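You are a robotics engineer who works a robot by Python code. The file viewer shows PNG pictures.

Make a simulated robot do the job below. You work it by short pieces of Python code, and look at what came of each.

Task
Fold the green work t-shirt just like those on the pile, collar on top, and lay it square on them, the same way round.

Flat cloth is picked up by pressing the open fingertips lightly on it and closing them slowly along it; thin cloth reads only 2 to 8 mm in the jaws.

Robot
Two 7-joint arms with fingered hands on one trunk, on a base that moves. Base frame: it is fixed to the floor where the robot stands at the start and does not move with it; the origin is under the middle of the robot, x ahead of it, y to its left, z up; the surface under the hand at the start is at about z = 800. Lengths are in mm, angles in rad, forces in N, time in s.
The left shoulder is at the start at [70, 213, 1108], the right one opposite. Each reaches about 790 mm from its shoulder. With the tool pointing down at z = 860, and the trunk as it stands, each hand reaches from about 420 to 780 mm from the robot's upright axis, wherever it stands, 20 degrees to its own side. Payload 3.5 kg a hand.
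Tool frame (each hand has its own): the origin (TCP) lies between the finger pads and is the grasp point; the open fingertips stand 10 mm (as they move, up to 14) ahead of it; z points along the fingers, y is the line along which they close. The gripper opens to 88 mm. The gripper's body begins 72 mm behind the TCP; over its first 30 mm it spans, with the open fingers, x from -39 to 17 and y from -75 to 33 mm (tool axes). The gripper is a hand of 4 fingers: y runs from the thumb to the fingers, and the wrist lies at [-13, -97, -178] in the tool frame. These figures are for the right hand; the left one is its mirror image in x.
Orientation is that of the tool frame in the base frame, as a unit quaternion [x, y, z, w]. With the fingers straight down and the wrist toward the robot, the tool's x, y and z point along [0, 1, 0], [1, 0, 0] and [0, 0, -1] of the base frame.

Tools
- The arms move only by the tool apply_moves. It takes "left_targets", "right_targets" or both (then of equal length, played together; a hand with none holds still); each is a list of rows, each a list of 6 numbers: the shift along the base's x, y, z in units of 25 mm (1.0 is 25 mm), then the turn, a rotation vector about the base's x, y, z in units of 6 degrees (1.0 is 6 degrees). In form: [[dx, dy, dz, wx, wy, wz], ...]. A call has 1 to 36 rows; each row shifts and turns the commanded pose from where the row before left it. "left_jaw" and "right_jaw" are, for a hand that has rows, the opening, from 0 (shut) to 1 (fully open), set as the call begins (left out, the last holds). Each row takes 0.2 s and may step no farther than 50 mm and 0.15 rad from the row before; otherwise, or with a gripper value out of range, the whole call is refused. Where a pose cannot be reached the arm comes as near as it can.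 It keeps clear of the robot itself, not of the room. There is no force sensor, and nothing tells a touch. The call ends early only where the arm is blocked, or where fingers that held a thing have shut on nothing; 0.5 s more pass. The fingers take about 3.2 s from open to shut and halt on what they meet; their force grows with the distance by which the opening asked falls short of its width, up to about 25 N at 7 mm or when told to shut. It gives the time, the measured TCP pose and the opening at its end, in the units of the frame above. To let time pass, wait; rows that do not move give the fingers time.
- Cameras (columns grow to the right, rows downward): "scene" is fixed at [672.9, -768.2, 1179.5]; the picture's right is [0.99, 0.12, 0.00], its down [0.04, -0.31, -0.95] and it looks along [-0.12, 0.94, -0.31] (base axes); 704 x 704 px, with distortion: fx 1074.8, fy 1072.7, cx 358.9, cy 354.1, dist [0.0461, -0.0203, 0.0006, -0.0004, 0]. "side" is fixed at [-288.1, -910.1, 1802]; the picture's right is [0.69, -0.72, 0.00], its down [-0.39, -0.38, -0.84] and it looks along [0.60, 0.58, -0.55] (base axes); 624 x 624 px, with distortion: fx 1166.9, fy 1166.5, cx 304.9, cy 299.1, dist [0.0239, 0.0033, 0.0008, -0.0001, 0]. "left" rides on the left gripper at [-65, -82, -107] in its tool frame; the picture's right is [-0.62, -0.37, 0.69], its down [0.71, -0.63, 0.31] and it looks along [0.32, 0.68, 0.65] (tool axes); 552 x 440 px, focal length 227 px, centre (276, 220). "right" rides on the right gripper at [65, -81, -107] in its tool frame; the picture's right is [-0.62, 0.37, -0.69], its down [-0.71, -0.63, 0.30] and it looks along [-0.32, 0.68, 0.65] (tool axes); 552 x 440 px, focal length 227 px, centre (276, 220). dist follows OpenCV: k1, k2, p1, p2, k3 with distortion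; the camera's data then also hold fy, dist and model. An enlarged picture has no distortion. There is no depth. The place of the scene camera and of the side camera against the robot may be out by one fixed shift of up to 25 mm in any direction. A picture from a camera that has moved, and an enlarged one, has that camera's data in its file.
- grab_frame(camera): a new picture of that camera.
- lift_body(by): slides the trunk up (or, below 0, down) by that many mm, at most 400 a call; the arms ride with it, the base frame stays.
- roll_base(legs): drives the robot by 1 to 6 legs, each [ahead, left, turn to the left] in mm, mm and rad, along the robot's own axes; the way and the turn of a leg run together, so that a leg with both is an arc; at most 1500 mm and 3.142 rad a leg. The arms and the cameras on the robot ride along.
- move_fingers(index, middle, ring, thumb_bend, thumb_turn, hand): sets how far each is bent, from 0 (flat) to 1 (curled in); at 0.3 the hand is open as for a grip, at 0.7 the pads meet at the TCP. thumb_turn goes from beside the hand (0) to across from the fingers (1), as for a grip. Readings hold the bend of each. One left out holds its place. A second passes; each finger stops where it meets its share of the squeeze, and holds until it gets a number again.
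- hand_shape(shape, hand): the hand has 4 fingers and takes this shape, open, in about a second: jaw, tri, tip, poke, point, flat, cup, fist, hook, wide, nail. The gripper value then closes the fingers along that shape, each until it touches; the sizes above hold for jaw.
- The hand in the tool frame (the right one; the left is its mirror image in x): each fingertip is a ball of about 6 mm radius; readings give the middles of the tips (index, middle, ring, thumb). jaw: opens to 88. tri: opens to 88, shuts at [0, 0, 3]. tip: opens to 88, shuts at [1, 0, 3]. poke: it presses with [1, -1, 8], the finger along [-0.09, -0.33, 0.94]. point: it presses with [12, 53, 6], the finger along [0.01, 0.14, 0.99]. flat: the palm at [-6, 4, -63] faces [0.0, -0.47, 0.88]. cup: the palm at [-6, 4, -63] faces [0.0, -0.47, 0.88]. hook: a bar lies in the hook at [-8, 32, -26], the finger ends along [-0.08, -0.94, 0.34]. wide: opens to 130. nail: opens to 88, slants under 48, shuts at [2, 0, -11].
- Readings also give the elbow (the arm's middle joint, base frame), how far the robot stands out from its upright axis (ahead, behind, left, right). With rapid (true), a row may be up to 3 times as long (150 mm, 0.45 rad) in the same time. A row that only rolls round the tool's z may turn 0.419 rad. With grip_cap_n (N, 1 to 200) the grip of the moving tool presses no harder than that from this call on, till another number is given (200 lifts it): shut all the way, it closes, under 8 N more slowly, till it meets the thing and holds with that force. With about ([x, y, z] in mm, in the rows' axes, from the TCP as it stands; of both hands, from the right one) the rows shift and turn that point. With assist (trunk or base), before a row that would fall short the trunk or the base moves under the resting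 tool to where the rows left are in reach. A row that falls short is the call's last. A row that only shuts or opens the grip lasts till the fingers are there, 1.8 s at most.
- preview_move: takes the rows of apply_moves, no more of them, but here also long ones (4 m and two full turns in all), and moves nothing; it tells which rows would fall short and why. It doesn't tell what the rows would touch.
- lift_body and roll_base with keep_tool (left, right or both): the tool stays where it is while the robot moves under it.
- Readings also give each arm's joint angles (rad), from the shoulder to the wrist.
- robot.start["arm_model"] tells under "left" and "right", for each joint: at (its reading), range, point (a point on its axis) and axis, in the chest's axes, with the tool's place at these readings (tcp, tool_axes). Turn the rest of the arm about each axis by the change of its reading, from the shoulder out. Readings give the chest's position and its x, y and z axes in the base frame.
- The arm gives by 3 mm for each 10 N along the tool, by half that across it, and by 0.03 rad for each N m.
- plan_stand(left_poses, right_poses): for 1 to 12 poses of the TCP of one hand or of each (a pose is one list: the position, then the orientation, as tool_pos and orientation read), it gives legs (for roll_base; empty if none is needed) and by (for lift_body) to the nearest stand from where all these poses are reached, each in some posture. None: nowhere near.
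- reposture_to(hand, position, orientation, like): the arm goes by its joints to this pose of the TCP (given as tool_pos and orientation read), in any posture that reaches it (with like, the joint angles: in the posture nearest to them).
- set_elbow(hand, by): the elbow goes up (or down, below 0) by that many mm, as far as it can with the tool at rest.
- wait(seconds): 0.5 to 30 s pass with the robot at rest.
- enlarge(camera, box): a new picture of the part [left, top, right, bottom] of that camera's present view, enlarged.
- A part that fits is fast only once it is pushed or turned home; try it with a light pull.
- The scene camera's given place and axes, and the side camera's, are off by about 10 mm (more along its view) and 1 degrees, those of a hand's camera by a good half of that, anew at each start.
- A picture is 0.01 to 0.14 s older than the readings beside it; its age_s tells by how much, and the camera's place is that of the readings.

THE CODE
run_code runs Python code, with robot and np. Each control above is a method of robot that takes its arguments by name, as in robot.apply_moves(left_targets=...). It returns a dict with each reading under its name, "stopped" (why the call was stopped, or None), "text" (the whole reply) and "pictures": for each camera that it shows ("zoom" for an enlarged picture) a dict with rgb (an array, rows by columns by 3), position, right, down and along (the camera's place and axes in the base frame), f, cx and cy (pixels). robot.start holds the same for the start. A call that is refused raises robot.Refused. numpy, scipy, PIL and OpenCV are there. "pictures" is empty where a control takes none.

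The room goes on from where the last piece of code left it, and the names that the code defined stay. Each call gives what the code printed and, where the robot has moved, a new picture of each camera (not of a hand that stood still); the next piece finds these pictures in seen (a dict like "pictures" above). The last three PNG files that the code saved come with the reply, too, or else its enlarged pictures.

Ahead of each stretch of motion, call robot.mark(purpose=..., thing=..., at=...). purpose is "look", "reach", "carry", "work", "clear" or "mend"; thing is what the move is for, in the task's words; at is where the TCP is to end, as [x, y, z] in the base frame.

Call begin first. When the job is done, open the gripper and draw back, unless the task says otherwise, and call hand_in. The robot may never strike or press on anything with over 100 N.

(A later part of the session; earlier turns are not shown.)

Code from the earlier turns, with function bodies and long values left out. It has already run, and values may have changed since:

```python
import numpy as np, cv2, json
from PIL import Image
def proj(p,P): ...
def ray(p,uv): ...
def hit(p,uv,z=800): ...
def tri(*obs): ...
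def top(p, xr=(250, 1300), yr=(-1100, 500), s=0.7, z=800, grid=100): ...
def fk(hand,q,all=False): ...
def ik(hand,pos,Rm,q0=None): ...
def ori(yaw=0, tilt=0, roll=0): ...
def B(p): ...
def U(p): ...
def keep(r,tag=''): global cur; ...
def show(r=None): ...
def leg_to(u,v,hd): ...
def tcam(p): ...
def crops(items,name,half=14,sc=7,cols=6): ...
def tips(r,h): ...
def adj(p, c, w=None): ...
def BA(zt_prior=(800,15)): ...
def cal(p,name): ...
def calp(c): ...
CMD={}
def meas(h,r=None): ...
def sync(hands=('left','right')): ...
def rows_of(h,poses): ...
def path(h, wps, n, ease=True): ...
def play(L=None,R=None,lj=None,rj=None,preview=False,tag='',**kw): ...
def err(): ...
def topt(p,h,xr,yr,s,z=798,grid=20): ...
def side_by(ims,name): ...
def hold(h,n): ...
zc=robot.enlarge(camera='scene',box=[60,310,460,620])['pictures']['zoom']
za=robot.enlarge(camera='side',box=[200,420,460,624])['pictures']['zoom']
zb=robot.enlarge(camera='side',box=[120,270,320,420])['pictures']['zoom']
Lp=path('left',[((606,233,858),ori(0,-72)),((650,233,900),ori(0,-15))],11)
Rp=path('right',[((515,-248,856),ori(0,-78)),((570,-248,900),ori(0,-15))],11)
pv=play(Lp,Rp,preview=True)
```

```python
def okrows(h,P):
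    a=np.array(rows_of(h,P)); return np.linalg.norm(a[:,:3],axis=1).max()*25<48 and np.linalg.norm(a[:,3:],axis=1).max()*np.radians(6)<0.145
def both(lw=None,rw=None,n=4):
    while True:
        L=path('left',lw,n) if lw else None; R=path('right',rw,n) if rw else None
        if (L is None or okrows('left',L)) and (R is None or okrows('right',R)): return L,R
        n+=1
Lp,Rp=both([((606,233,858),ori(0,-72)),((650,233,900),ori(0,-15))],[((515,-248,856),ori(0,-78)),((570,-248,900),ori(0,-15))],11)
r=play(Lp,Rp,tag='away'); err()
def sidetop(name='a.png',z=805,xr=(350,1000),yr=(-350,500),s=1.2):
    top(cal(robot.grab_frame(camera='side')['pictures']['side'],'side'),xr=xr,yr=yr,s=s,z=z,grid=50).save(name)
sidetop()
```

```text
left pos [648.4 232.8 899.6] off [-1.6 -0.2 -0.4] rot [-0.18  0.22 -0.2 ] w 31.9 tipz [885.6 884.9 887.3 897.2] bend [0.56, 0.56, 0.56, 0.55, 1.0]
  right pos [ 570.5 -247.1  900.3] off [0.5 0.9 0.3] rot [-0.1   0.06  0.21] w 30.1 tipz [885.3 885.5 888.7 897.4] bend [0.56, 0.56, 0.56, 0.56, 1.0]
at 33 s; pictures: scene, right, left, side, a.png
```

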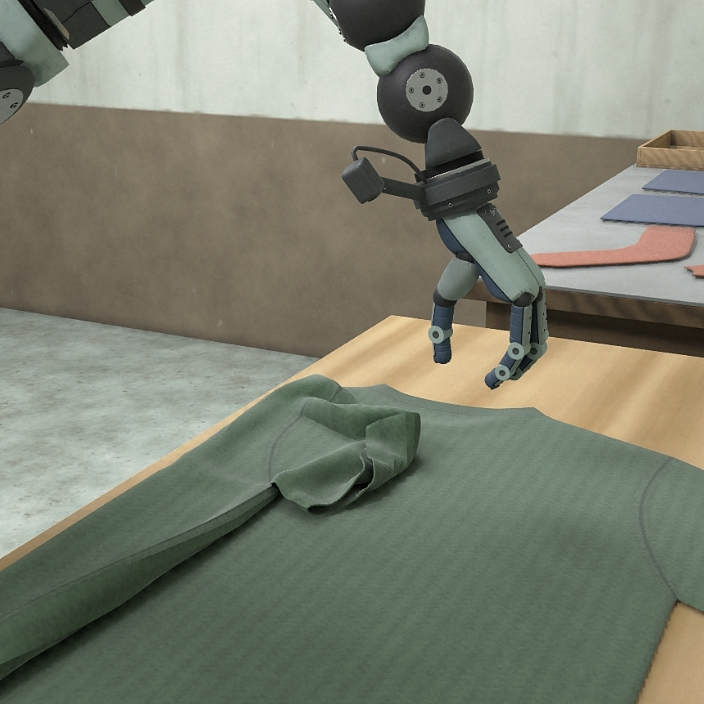

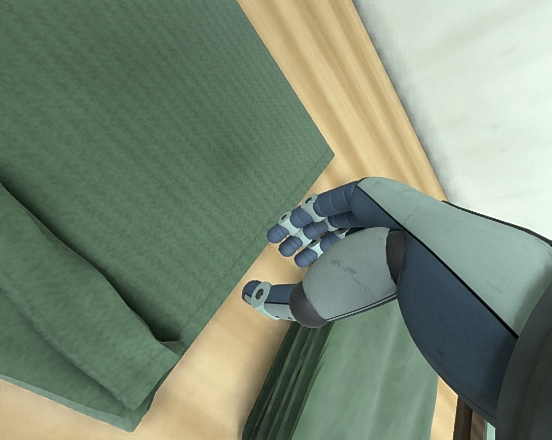

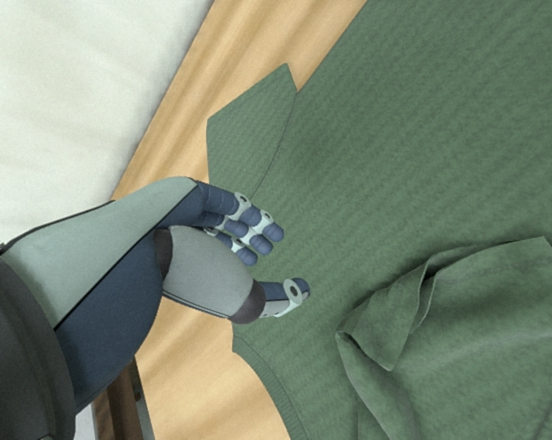

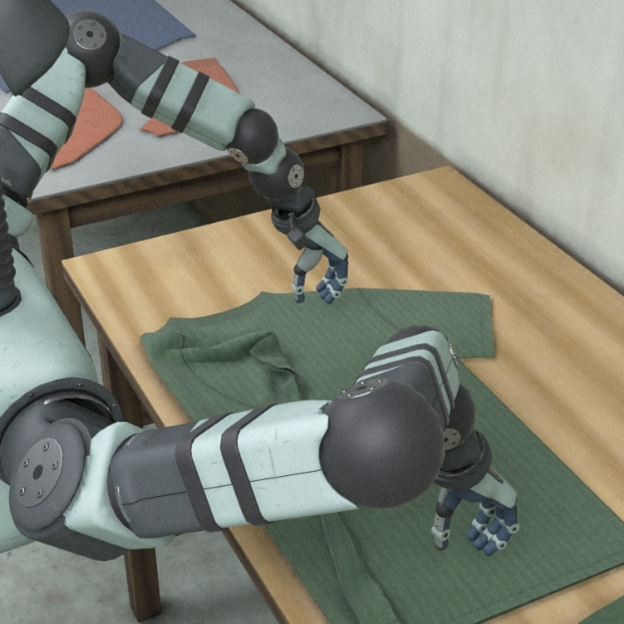

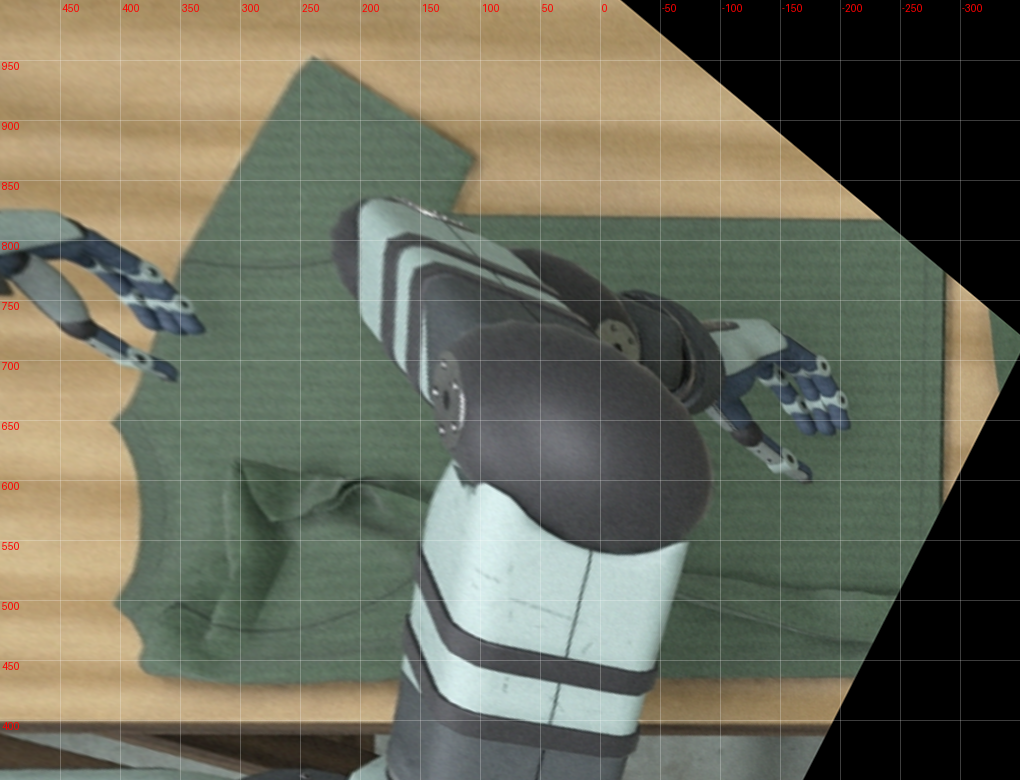

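```python
P3=dict(seen)
za=robot.enlarge(camera='scene',box=[240,360,450,530])['pictures']['zoom']
zb=robot.enlarge(camera='left',box=[310,220,552,440])['pictures']['zoom']
zc=robot.enlarge(camera='right',box=[0,230,240,440])['pictures']['zoom']
zd=robot.enlarge(camera='side',box=[130,300,320,420])['pictures']['zoom']
side_by([Image.fromarray(za['rgb']),Image.fromarray(zd['rgb'])],'a.png')
side_by([Image.fromarray(zb['rgb']),Image.fromarray(zc['rgb'])],'b.png')
side_by([top(cal(P3['left'],'left'),(400,700),(80,440),2,812,20),top(cal(P3['right'],'right'),(400,700),(-330,-50),2,808,20)],'c.png')
```

```text
at 33 s; pictures: a.png, b.png, c.png
```

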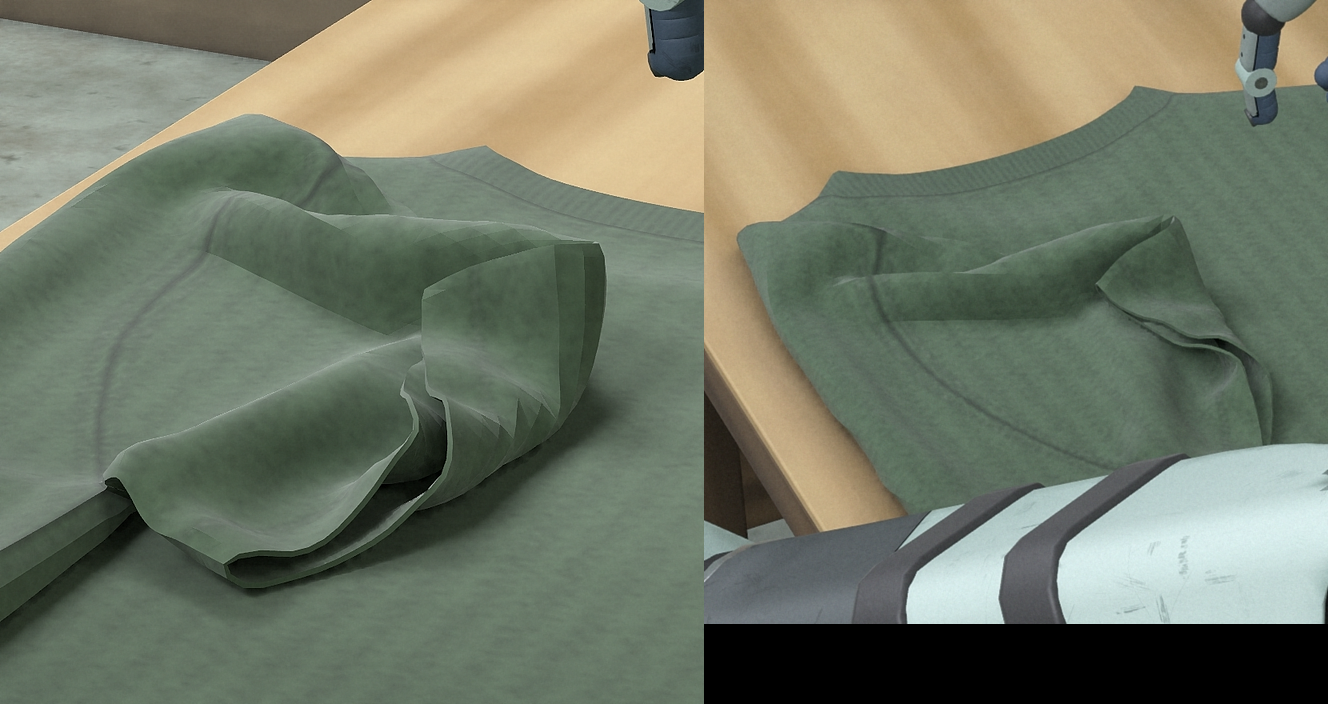

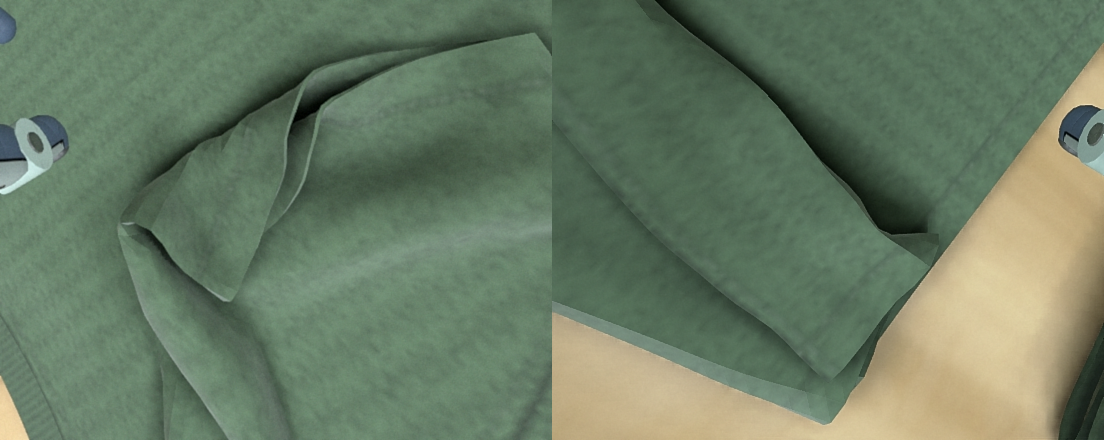

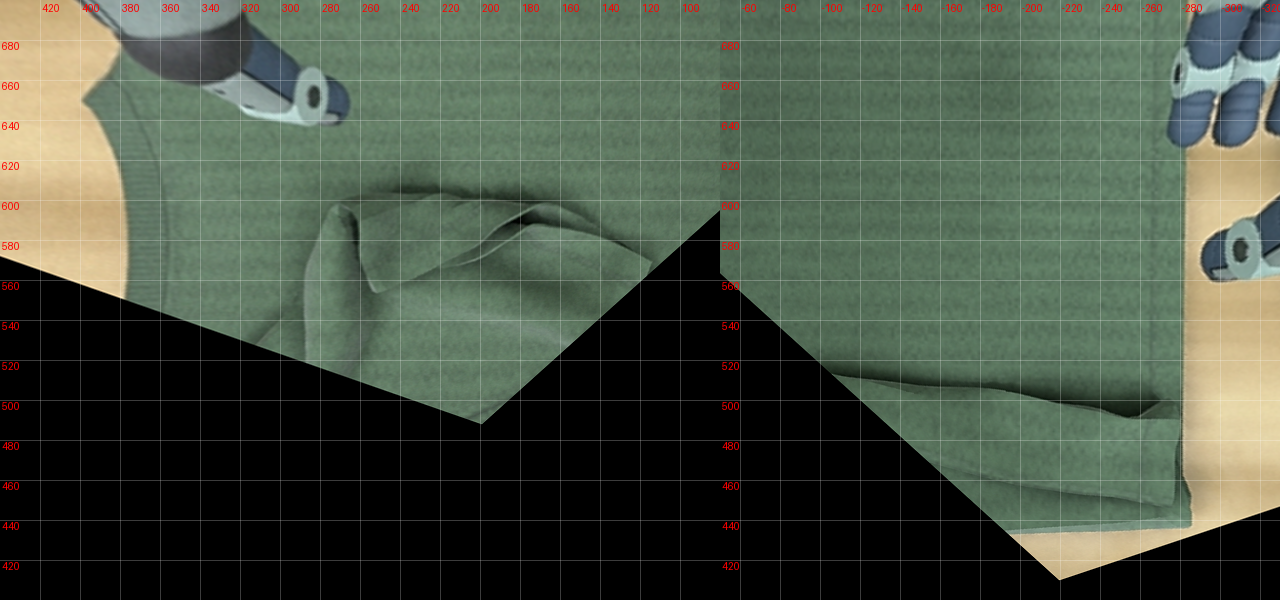

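```python
A_,B_,C_,D_=cal(za,'scene'),cal(zb,'left'),cal(zc,'right'),cal(zd,'side')
for nm,a,d,b in (('tip',(424,291),(394,287),(229,301)),('crease corner',(598,243),(466,217),(122,224)),('pleat at seam',(232,192),(172,276),None),('sleeve low',(226,566),None,(535,34)),('collar',(486,146),(133,172),None),('hem mid upper',(405,385),(523,345),(266,232))):
    ob=[(A_,a)]+([(D_,d)] if d else [])+([(B_,b)] if b else [])
    X,e=tri(*ob); print(nm,X.round(),np.round(e,1))
pr=cal(P3['right'],'right')
for nm,uv in (('rim corner',(828-552,378)),('rim crease',(927-552,266)),('fold corner',(828-552,423))):
    print(nm,[hit(C_,uv,z).round() for z in (803,810,817)])
ze=robot.enlarge(camera='side',box=[290,500,440,624])['pictures']['zoom']
zf=robot.enlarge(camera='scene',box=[0,480,280,704])['pictures']['zoom']
```

```text
tip [556. 247. 825.] [0.7 0.7 0.5]
crease corner [597. 258. 840.] [1.2 1.7 1.6]
pleat at seam [475. 300. 821.] [0.8 0.8]
sleeve low [569. 115. 813.] [0.7 0.7]
collar [500. 411. 800.] [0.6 0.6]
hem mid upper [577. 205. 821.] [ 5.5 18.1 16.7]
rim corner [array([ 446., -277.,  803.]), array([ 448., -274.,  810.]), array([ 450., -271.,  817.])]
rim crease [array([ 489., -282.,  803.]), array([ 490., -279.,  810.]), array([ 491., -276.,  817.])]
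fold corner [array([ 435., -288.,  803.]), array([ 438., -284.,  810.]), array([ 440., -281.,  817.])]
at 33 s; pictures: 068_zoom.png, 069_zoom.png
```

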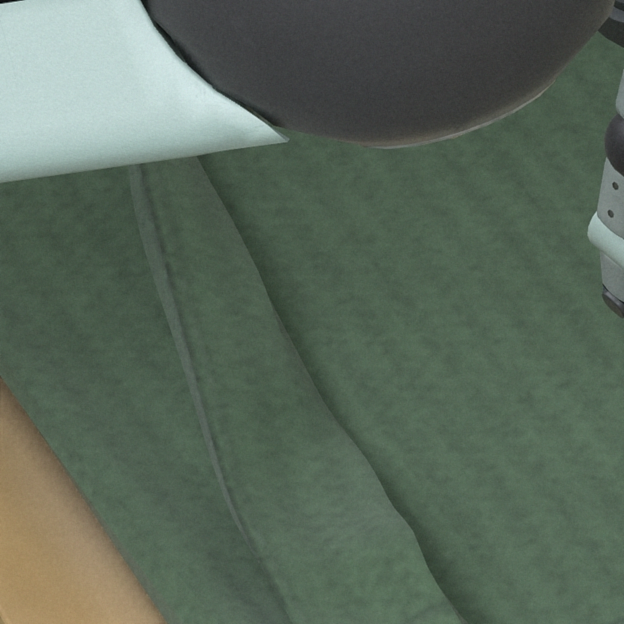

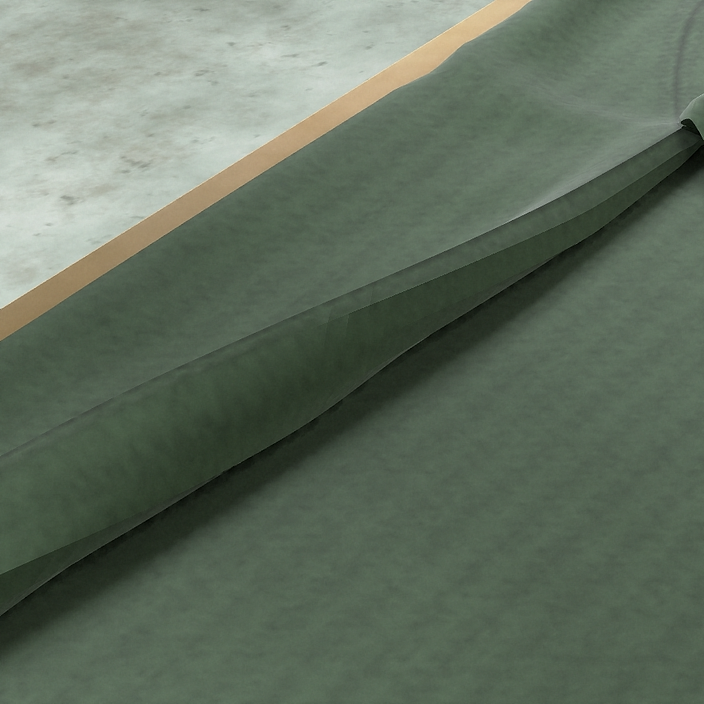

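```python
def tcp_for(tipw,Rm,loc): return np.array(tipw,float)-Rm@np.array(loc,float)
RL=ori(0,-20);RR=ori(0,-35)
locL=(9,50,3);locR=(-9,50,3)
Lw=[(tcp_for((560,236,868),RL,locL),RL),(tcp_for((530,236,850),RL,locL),RL),(tcp_for((528,236,818),RL,locL),RL)]
Rw=[(tcp_for((480,-222,868),RR,locR),RR),(tcp_for((447,-222,850),RR,locR),RR),(tcp_for((444,-222,821),RR,locR),RR)]
Lp,Rp=both(Lw,Rw,11)
pv=play(Lp,Rp,preview=True)
if 'every row' in pv['text']:
    robot.mark(purpose='mend',thing='turned-back sleeve tip and rim of the green work t-shirt',at=B(Lw[-1][0]).tolist())
    r=play(Lp,Rp,lj=1,rj=1,tag='brush0'); err()
    robot.enlarge(camera='scene',box=[180,320,450,530]); robot.enlarge(camera='right',box=[170,120,370,300])
```

```text
every row is in reach
left fingertips at the last pose, as now bent (base frame): [[545.0, 47.0, 827.0], [550.0, 61.0, 828.0], [556.0, 73.0, 829.0], [509.0, 65.0, 843.0]]
right fingertips at the last pose, as now bent (base frame): [[330.0, -333.0, 837.0], [326.0, -346.0, 838.0], [324.0, -360.0, 840.0], [296.0, -326.0, 863.0]]
  left pos [482.6 227.3 838. ] off [0.5 0.3 0.1] rot [-0.03 -0.17 -0.1 ] w 85.8 tipz [813.4 811.5 815.  848.3] bend [0.31, 0.3, 0.3, 0.33, 0.97]
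  right pos [ 406.2 -212.   852.2] off [1.4 1.  0.1] rot [ 0.12  0.1  -0.09] w 82.9 tipz [817.4 815.  816.7 874.1] bend [0.3, 0.31, 0.3, 0.34, 0.98]
at 36 s; pictures: scene, right, left, side, 072_zoom.png, 073_zoom.png
```

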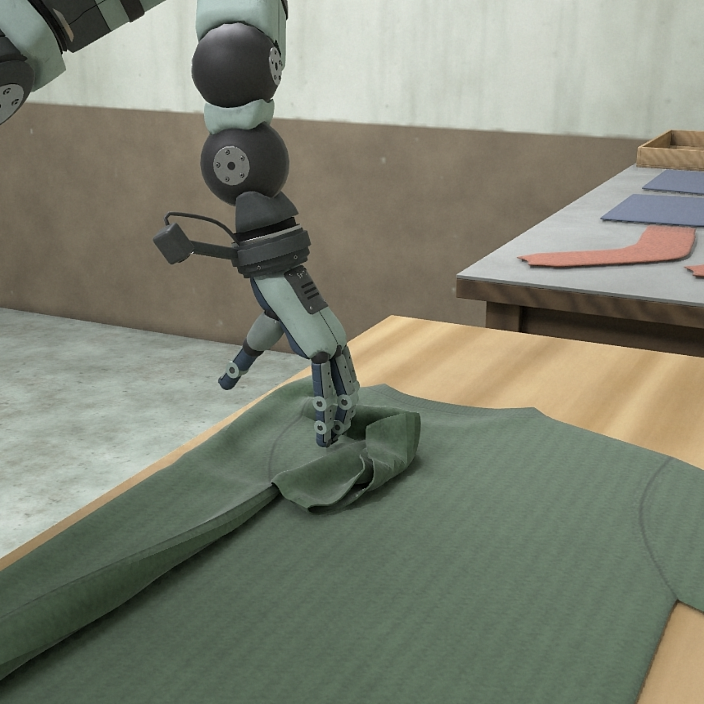

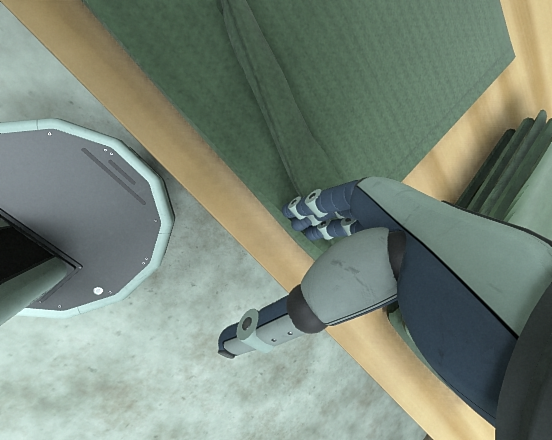

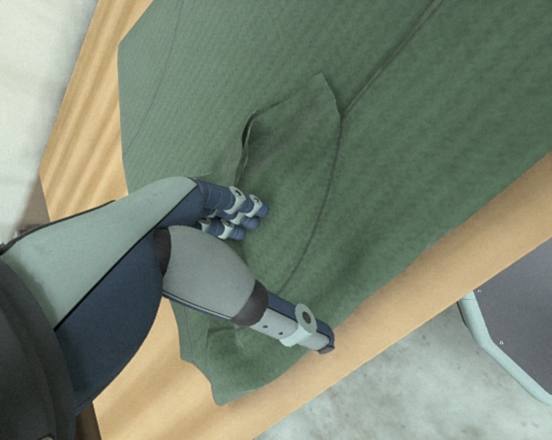

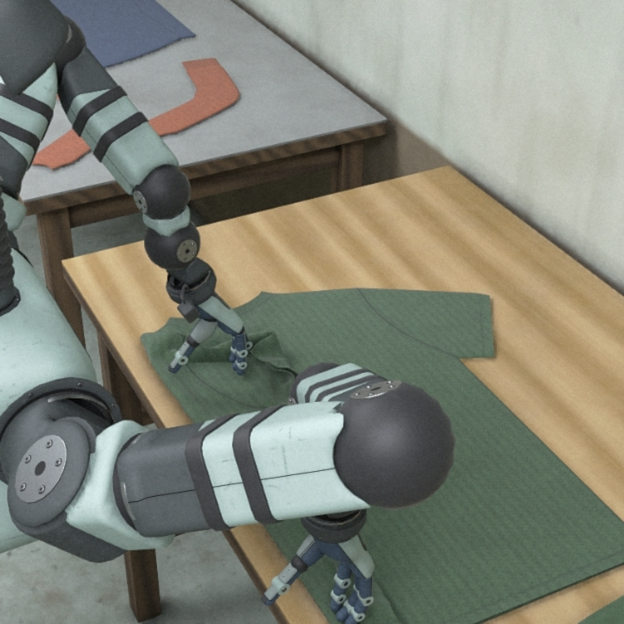

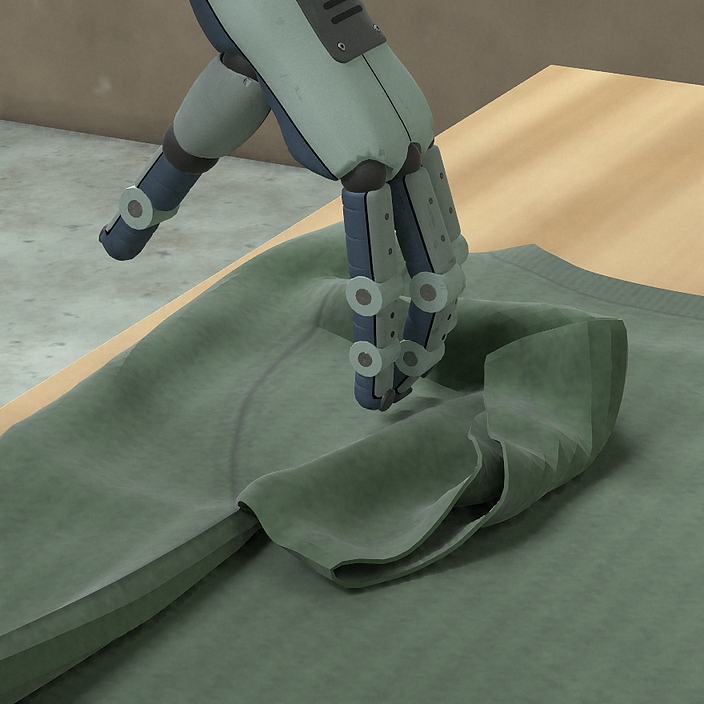

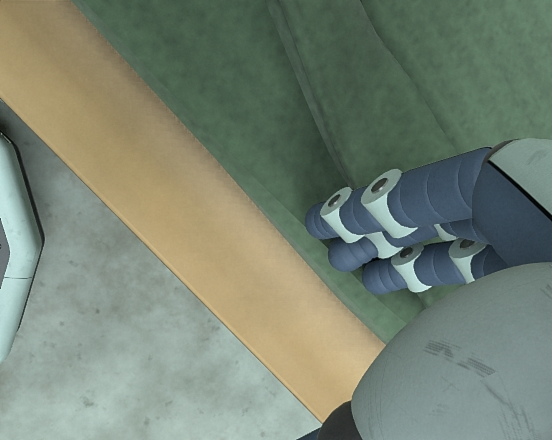

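```python
def rel(h,d,Rm=None): return (CMD[h][0]+np.array(d,float),Rm if Rm is not None else CMD[h][1])
Lp,Rp=both([rel('left',(20,0,-2)),rel('left',(90,0,-2))],[rel('right',(10,0,-3)),rel('right',(70,0,-4))],8)
r=play(Lp,Rp,tag='brush1'); err()
robot.enlarge(camera='scene',box=[230,320,520,540]); robot.enlarge(camera='side',box=[270,480,450,624])
```

```text
left pos [572.  227.  835.5] off [-0.1 -0.  -0.4] rot [-0.01 -0.19 -0.  ] w 85.8 tipz [810.9 809.  812.6 845.8] bend [0.31, 0.3, 0.3, 0.33, 0.97]
  right pos [ 475.9 -212.   848.6] off [1.2 1.  0.5] rot [ 0.12  0.1  -0.09] w 82.4 tipz [813.8 811.  813.1 870.5] bend [0.3, 0.3, 0.3, 0.34, 0.97]
at 39 s; pictures: scene, right, left, side, 076_zoom.png, 077_zoom.png
```

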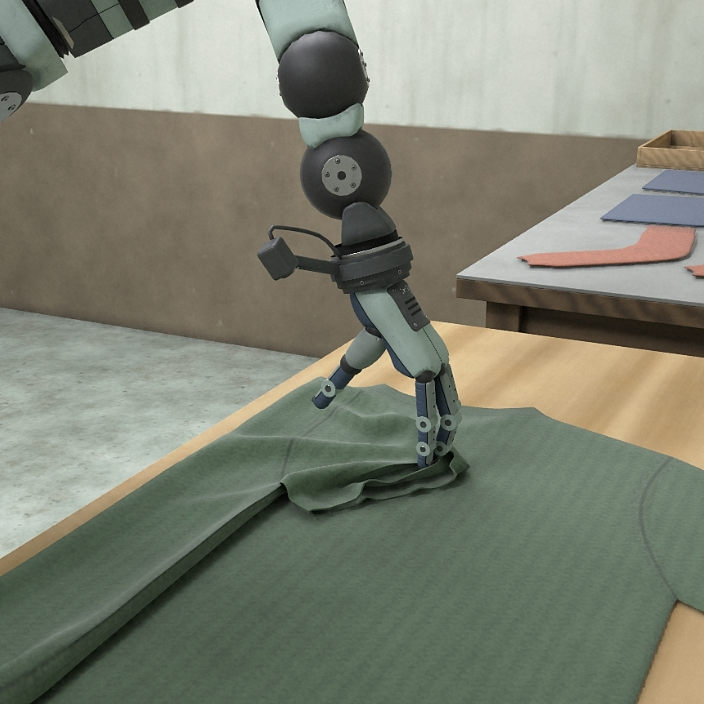

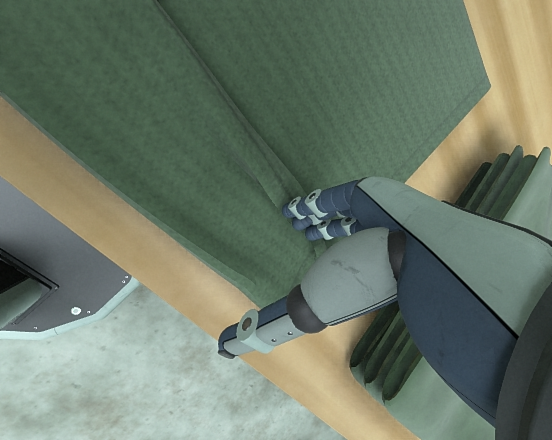

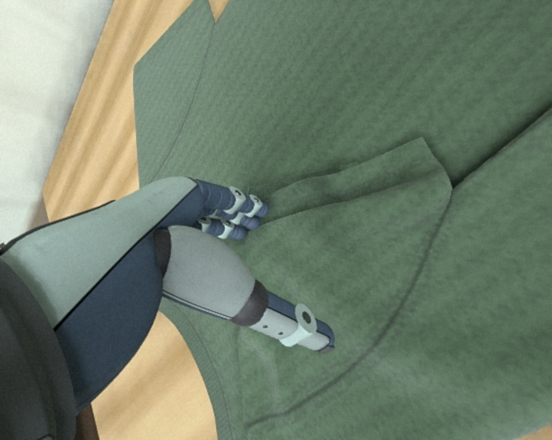

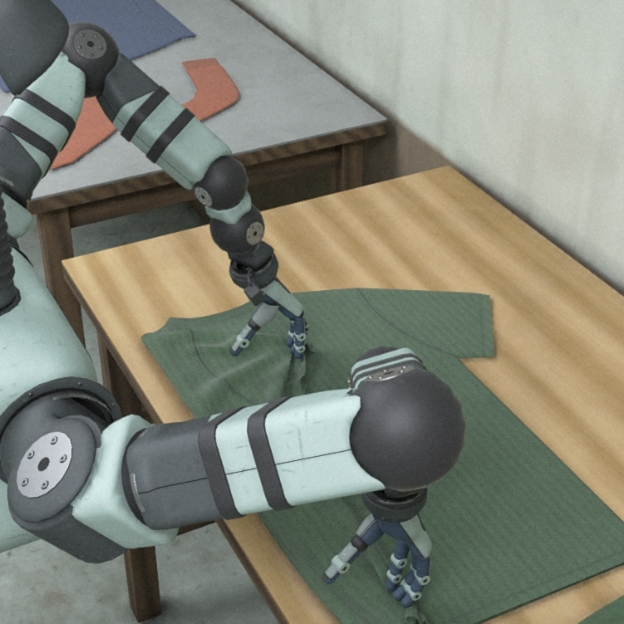

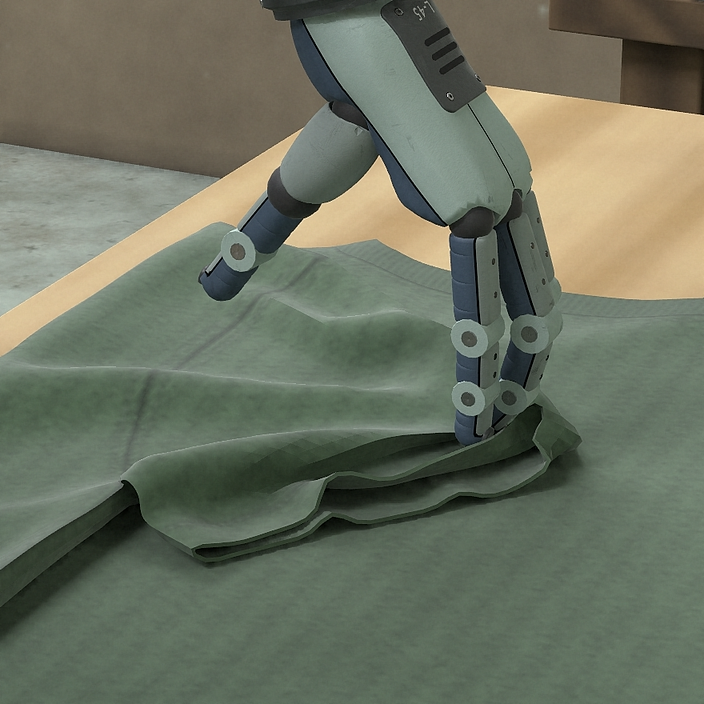

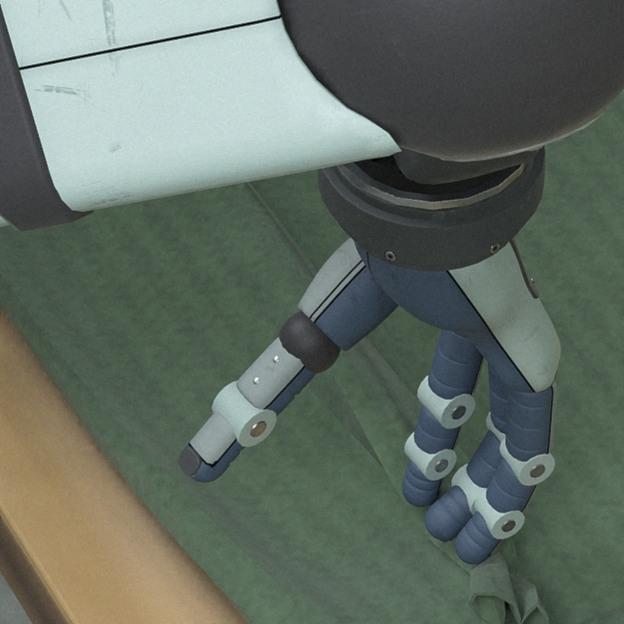

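```python
Lp,Rp=both([rel('left',(16,0,6)),rel('left',(50,2,30),ori(0,-14)),((838,238,842),ori(0,0))],[rel('right',(20,0,1)),rel('right',(55,-5,18),ori(0,-26)),((706,-254,842),ori(0,0))],14)
pv=play(Lp,Rp,preview=True)
if 'every row' in pv['text']:
    robot.mark(purpose='reach',thing='far sleeve and hem corner of the green work t-shirt',at=B([930,238,810]).tolist())
    r=play(Lp[:4],Rp[:4],tag='brush2')
    r=play(Lp[4:],Rp[4:],lj=0.38,rj=0.38,tag='tofar'); err()
    r=keep(robot.roll_base(legs=[leg_to(212,-6,0)]),'base3'); sync(); show()
    sidetop(z=801)
```

```text
every row is in reach
left fingertips at the last pose, as now bent (base frame): [[914.0, -68.0, 840.0], [920.0, -55.0, 838.0], [924.0, -42.0, 842.0], [822.0, -31.0, 841.0]]
right fingertips at the last pose, as now bent (base frame): [[634.0, -481.0, 840.0], [630.0, -494.0, 839.0], [626.0, -508.0, 842.0], [538.0, -453.0, 841.0]]
  left pos [837.4 237.7 841.7] off [-0.6 -0.3 -0.3] rot [ 0.25 -0.04  0.04] w 32.9 tipz [832.5 832.  835.4 832.6] bend [0.55, 0.55, 0.55, 0.55, 1.0]
  right pos [ 707.  -253.7  842. ] off [1.  0.3 0. ] rot [-0.03  0.16  0.04] w 34.5 tipz [832.5 832.9 835.5 834.1] bend [0.55, 0.55, 0.54, 0.54, 1.0]
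t 44.9 stopped None base uv [208.  -5.] hd 0.2 chest z 1107.1 out [770.0, 260.0, 340.0, 460.0]
  left [927.4 230.9 842.3] zdir [-0.     0.003 -1.   ] ydir [ 1.    -0.009 -0.   ] w 32.9 q [1.799, 0.253, 0.548, 0.845, 0.414, -0.262, -0.579]
  right [ 792.1 -259.4  842.5] zdir [-0.002  0.001 -1.   ] ydir [ 1.    -0.007 -0.002] w 34.5 q [2.042, 0.689, 0.705, 1.7, 0.609, 0.244, -0.618]
at 45 s; pictures: scene, right, left, side, a.png
```

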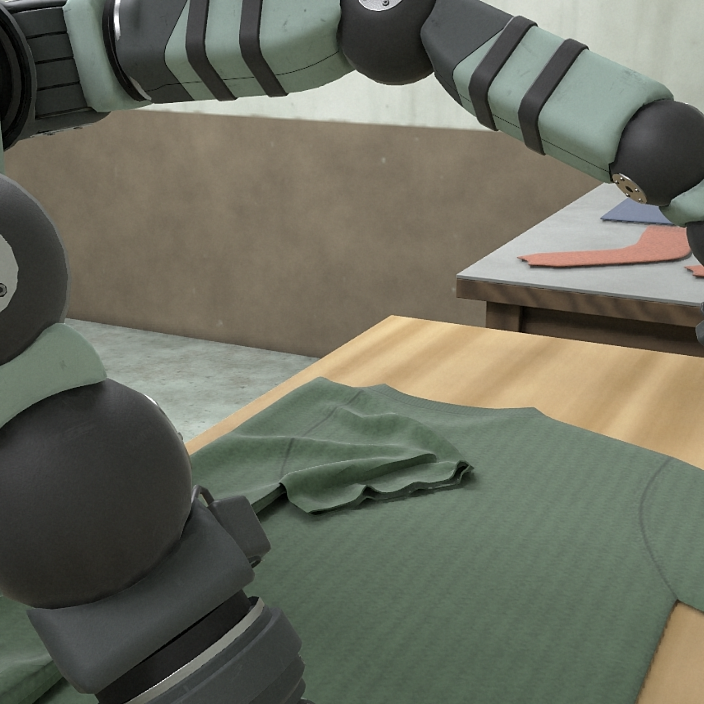

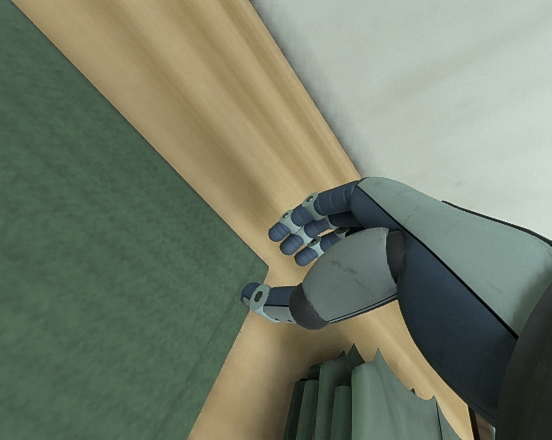

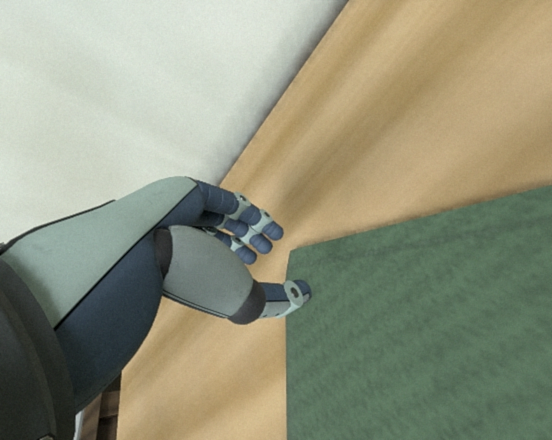

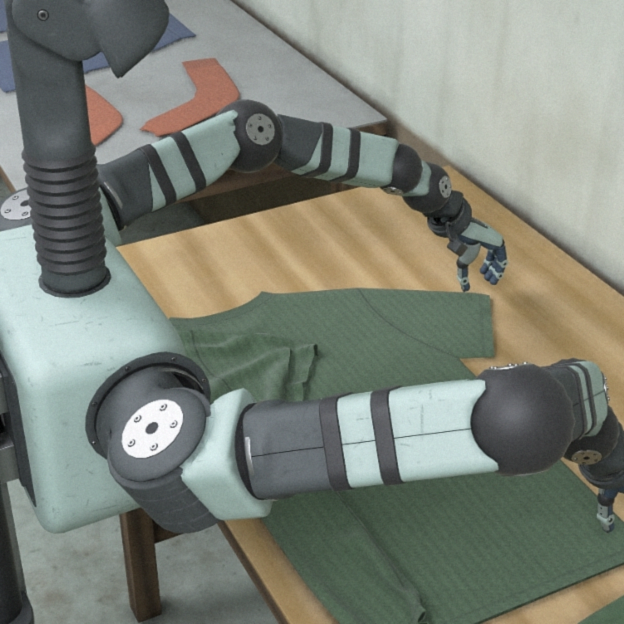

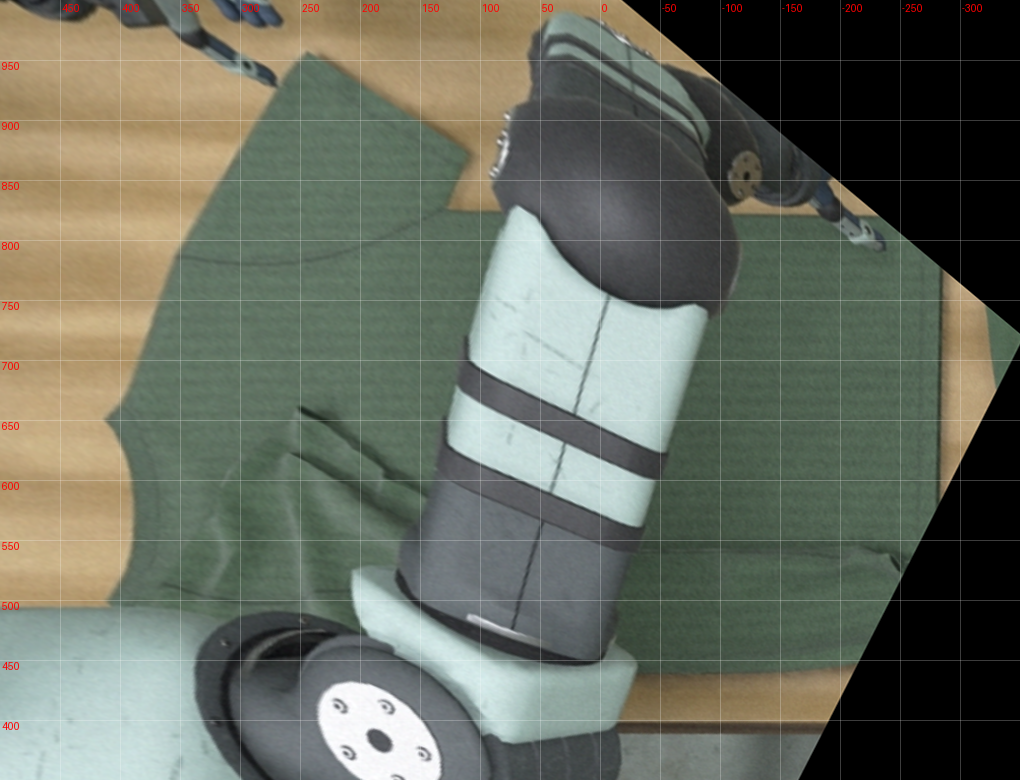

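```python
side_by([topt(cal(seen['left'],'left'),'left',(840,1000),(160,320),3.5,801,10),topt(cal(seen['right'],'right'),'right',(720,880),(-340,-180),3.5,799,10)],'b.png')
print(hit(cal(seen['left'],'left'),(289.5,250),801),hit(cal(seen['right'],'right'),(268.5,267),799))
```

```text
[960.6607384  239.83951859 801.        ] [ 820.80353046 -290.59332905  799.        ]
at 45 s; pictures: b.png
```

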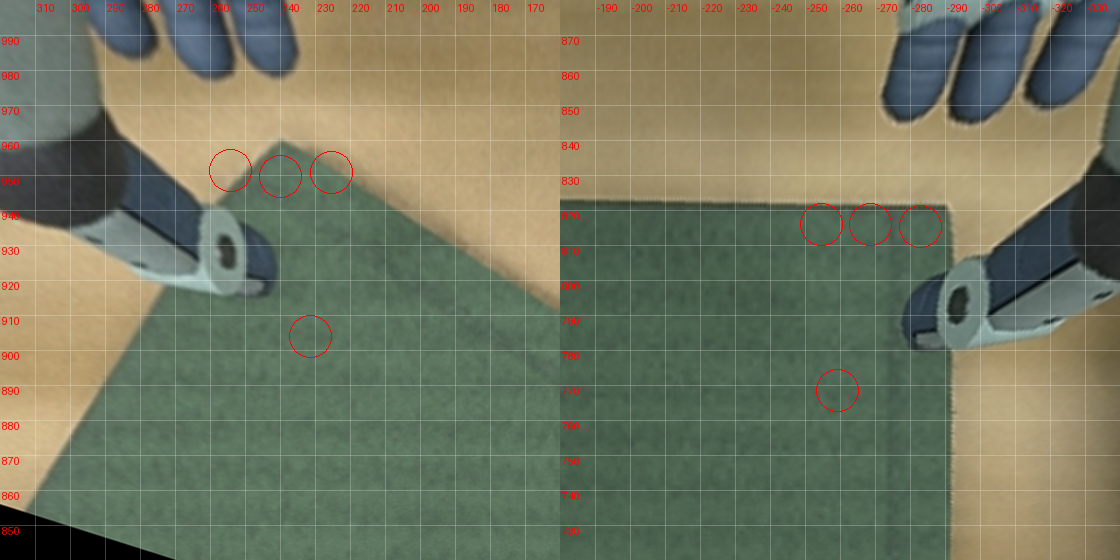

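```python
Lp,Rp=both([((924.5,233,809),ori())],[((791,-259,808),ori())],5)
r=play(Lp,Rp,tag='down'); err()
```

```text
left pos [925.  232.  810.2] off [ 0.5 -1.   1.2] rot [0.32 0.05 0.04] w 33.0 tipz [801.9 800.5 803.9 801.1] bend [0.55, 0.55, 0.55, 0.55, 1.0]
  right pos [ 792.6 -258.9  809. ] off [1.6 0.1 1. ] rot [0.07 0.09 0.13] w 34.5 tipz [799.6 800.  802.5 800.7] bend [0.55, 0.55, 0.54, 0.54, 1.0]
at 46 s; pictures: scene, right, left, side
```

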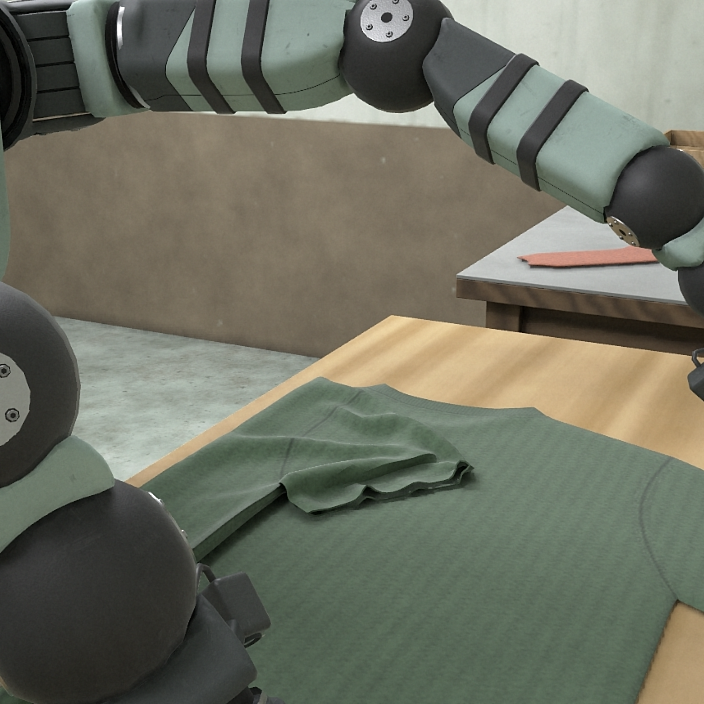

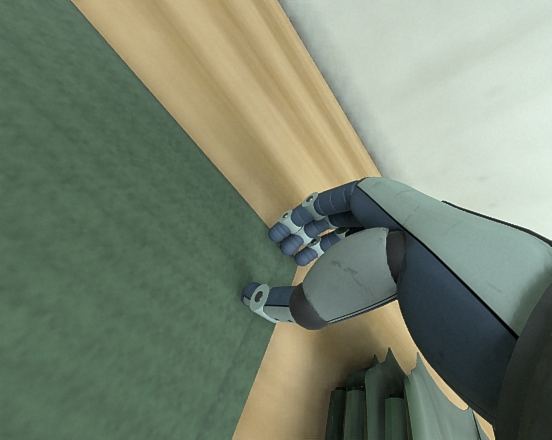

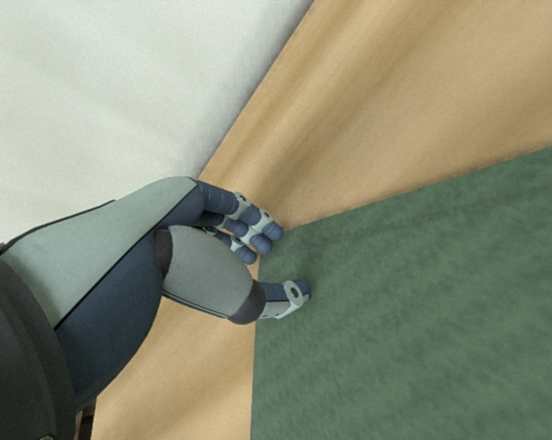

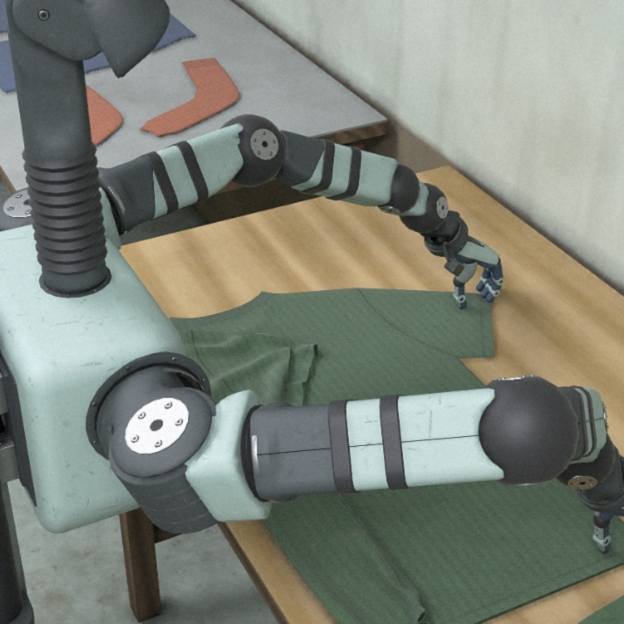

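```python
r=play([rel('left',(0,0,-1.5))],[rel('right',(0,0,-1.5))],tag='press'); err()
r=play(hold('left',3),hold('right',3),lj=0,rj=0,tag='close'); err()
robot.enlarge(camera='right',box=[190,190,370,370]); robot.enlarge(camera='left',box=[190,190,370,370]); robot.enlarge(camera='side',box=[420,240,540,360])
```

```text
left pos [924.8 231.9 809.9] off [ 0.3 -1.1  2.4] rot [ 0.19 -0.13  0.04] w 33.3 tipz [801.6 800.3 803.6 800.7] bend [0.55, 0.55, 0.55, 0.55, 1.0]
  right pos [ 791.9 -258.7  808.9] off [0.9 0.3 2.4] rot [0.07 0.09 0.13] w 34.4 tipz [799.5 799.9 802.4 800.6] bend [0.55, 0.55, 0.54, 0.54, 1.0]
  left pos [924.6 232.2 810.6] off [ 0.1 -0.8  3.1] rot [ 0.19 -0.13  0.04] w 0.0 tipz [800.3 800.  803.7 800. ] bend [0.67, 0.71, 0.72, 0.7, 1.0]
  right pos [ 791.4 -257.3  809.2] off [0.4 1.7 2.7] rot [0.23 0.12 0.13] w 0.0 tipz [798.9 799.9 802.9 800.5] bend [0.69, 0.71, 0.72, 0.7, 1.0]
at 50 s; pictures: scene, right, left, side, 089_zoom.png, 090_zoom.png, 091_zoom.png
```

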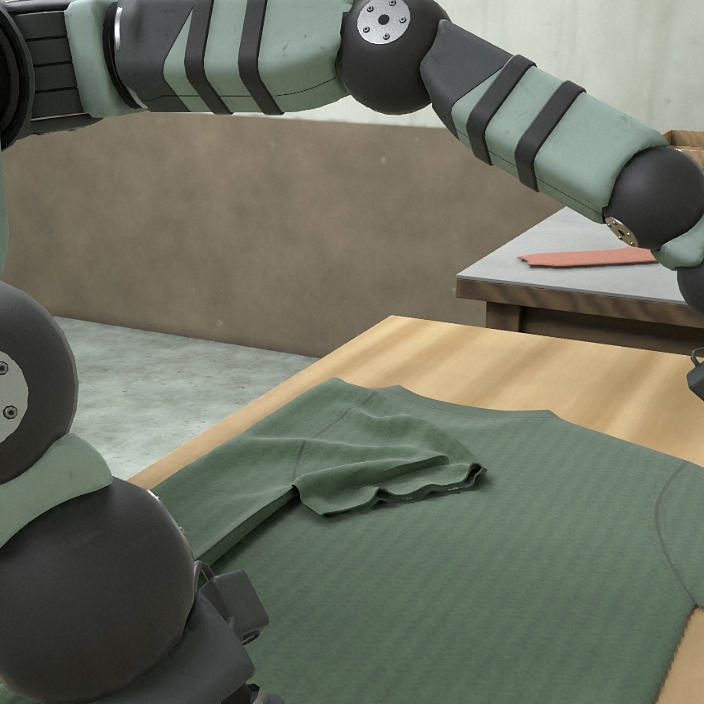

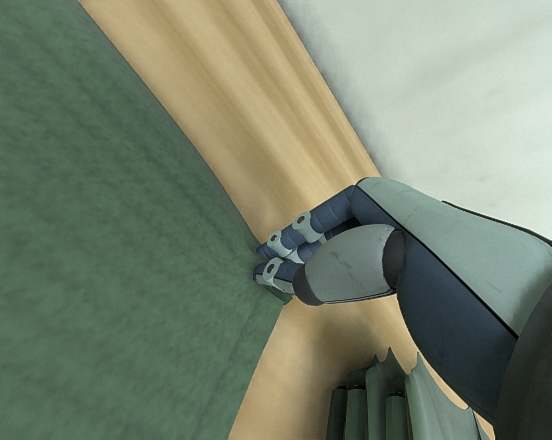

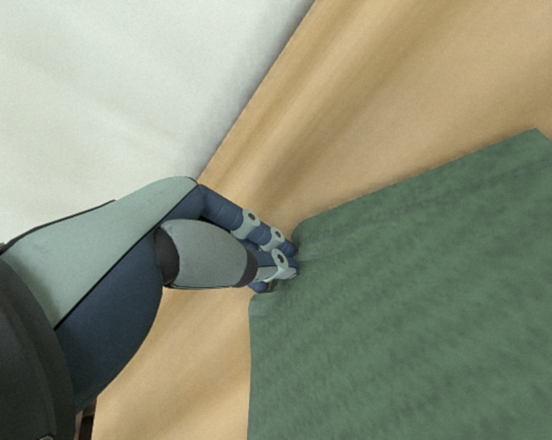

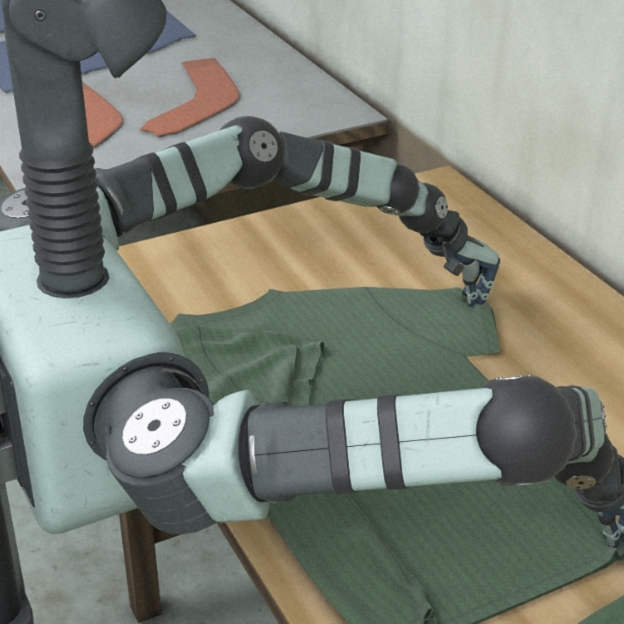

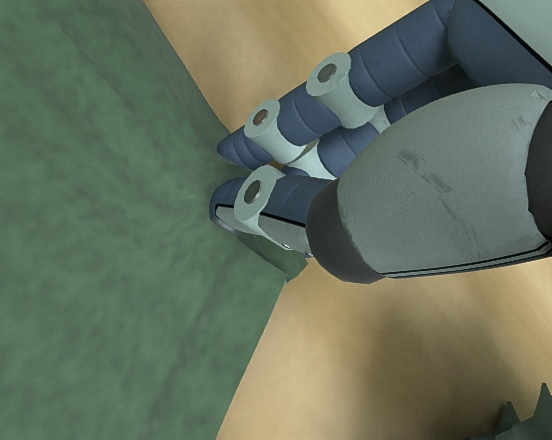

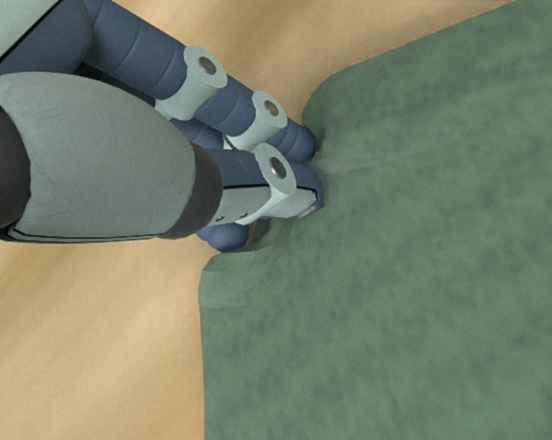

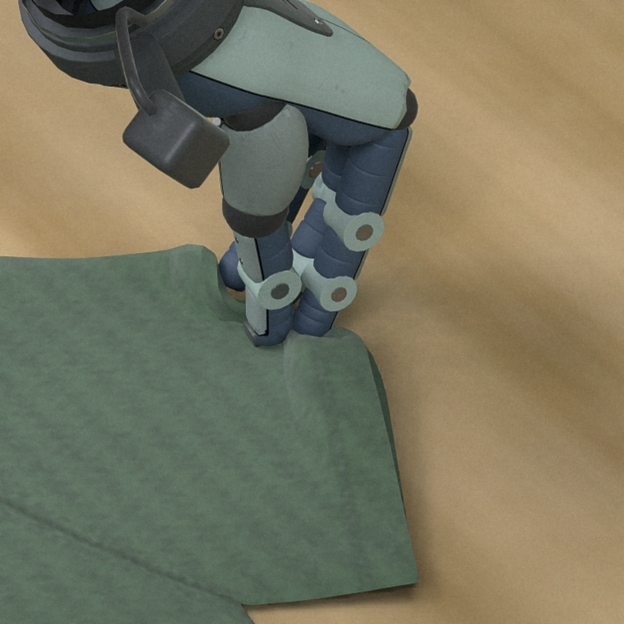

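```python
robot.mark(purpose='work',thing='fold the far side of the green work t-shirt',at=B([585,233,830]).tolist())
Lp,Rp=both([((916,233,832),ori(0,4)),((885,233,880),ori(0,14))],[((788,-258,820),ori(0,4)),((774,-258,836),ori(0,14))],5)
r=play(Lp,Rp,tag='lift'); err()
robot.enlarge(camera='right',box=[190,190,370,370]); robot.enlarge(camera='left',box=[190,190,370,370]); robot.enlarge(camera='side',box=[390,210,540,360])
```

```text
left pos [883.9 233.  880.9] off [-1.1 -0.   0.9] rot [0.19 0.04 0.08] w 0.0 tipz [873.6 870.5 873.6 869.4] bend [0.66, 0.71, 0.72, 0.7, 1.0]
  right pos [ 774.1 -258.   836.8] off [ 0.1 -0.   0.8] rot [0.09 0.1  0.07] w 0.0 tipz [827.2 827.7 830.  825.8] bend [0.69, 0.71, 0.72, 0.7, 1.0]
at 52 s; pictures: scene, right, left, side, 094_zoom.png, 095_zoom.png, 096_zoom.png
```

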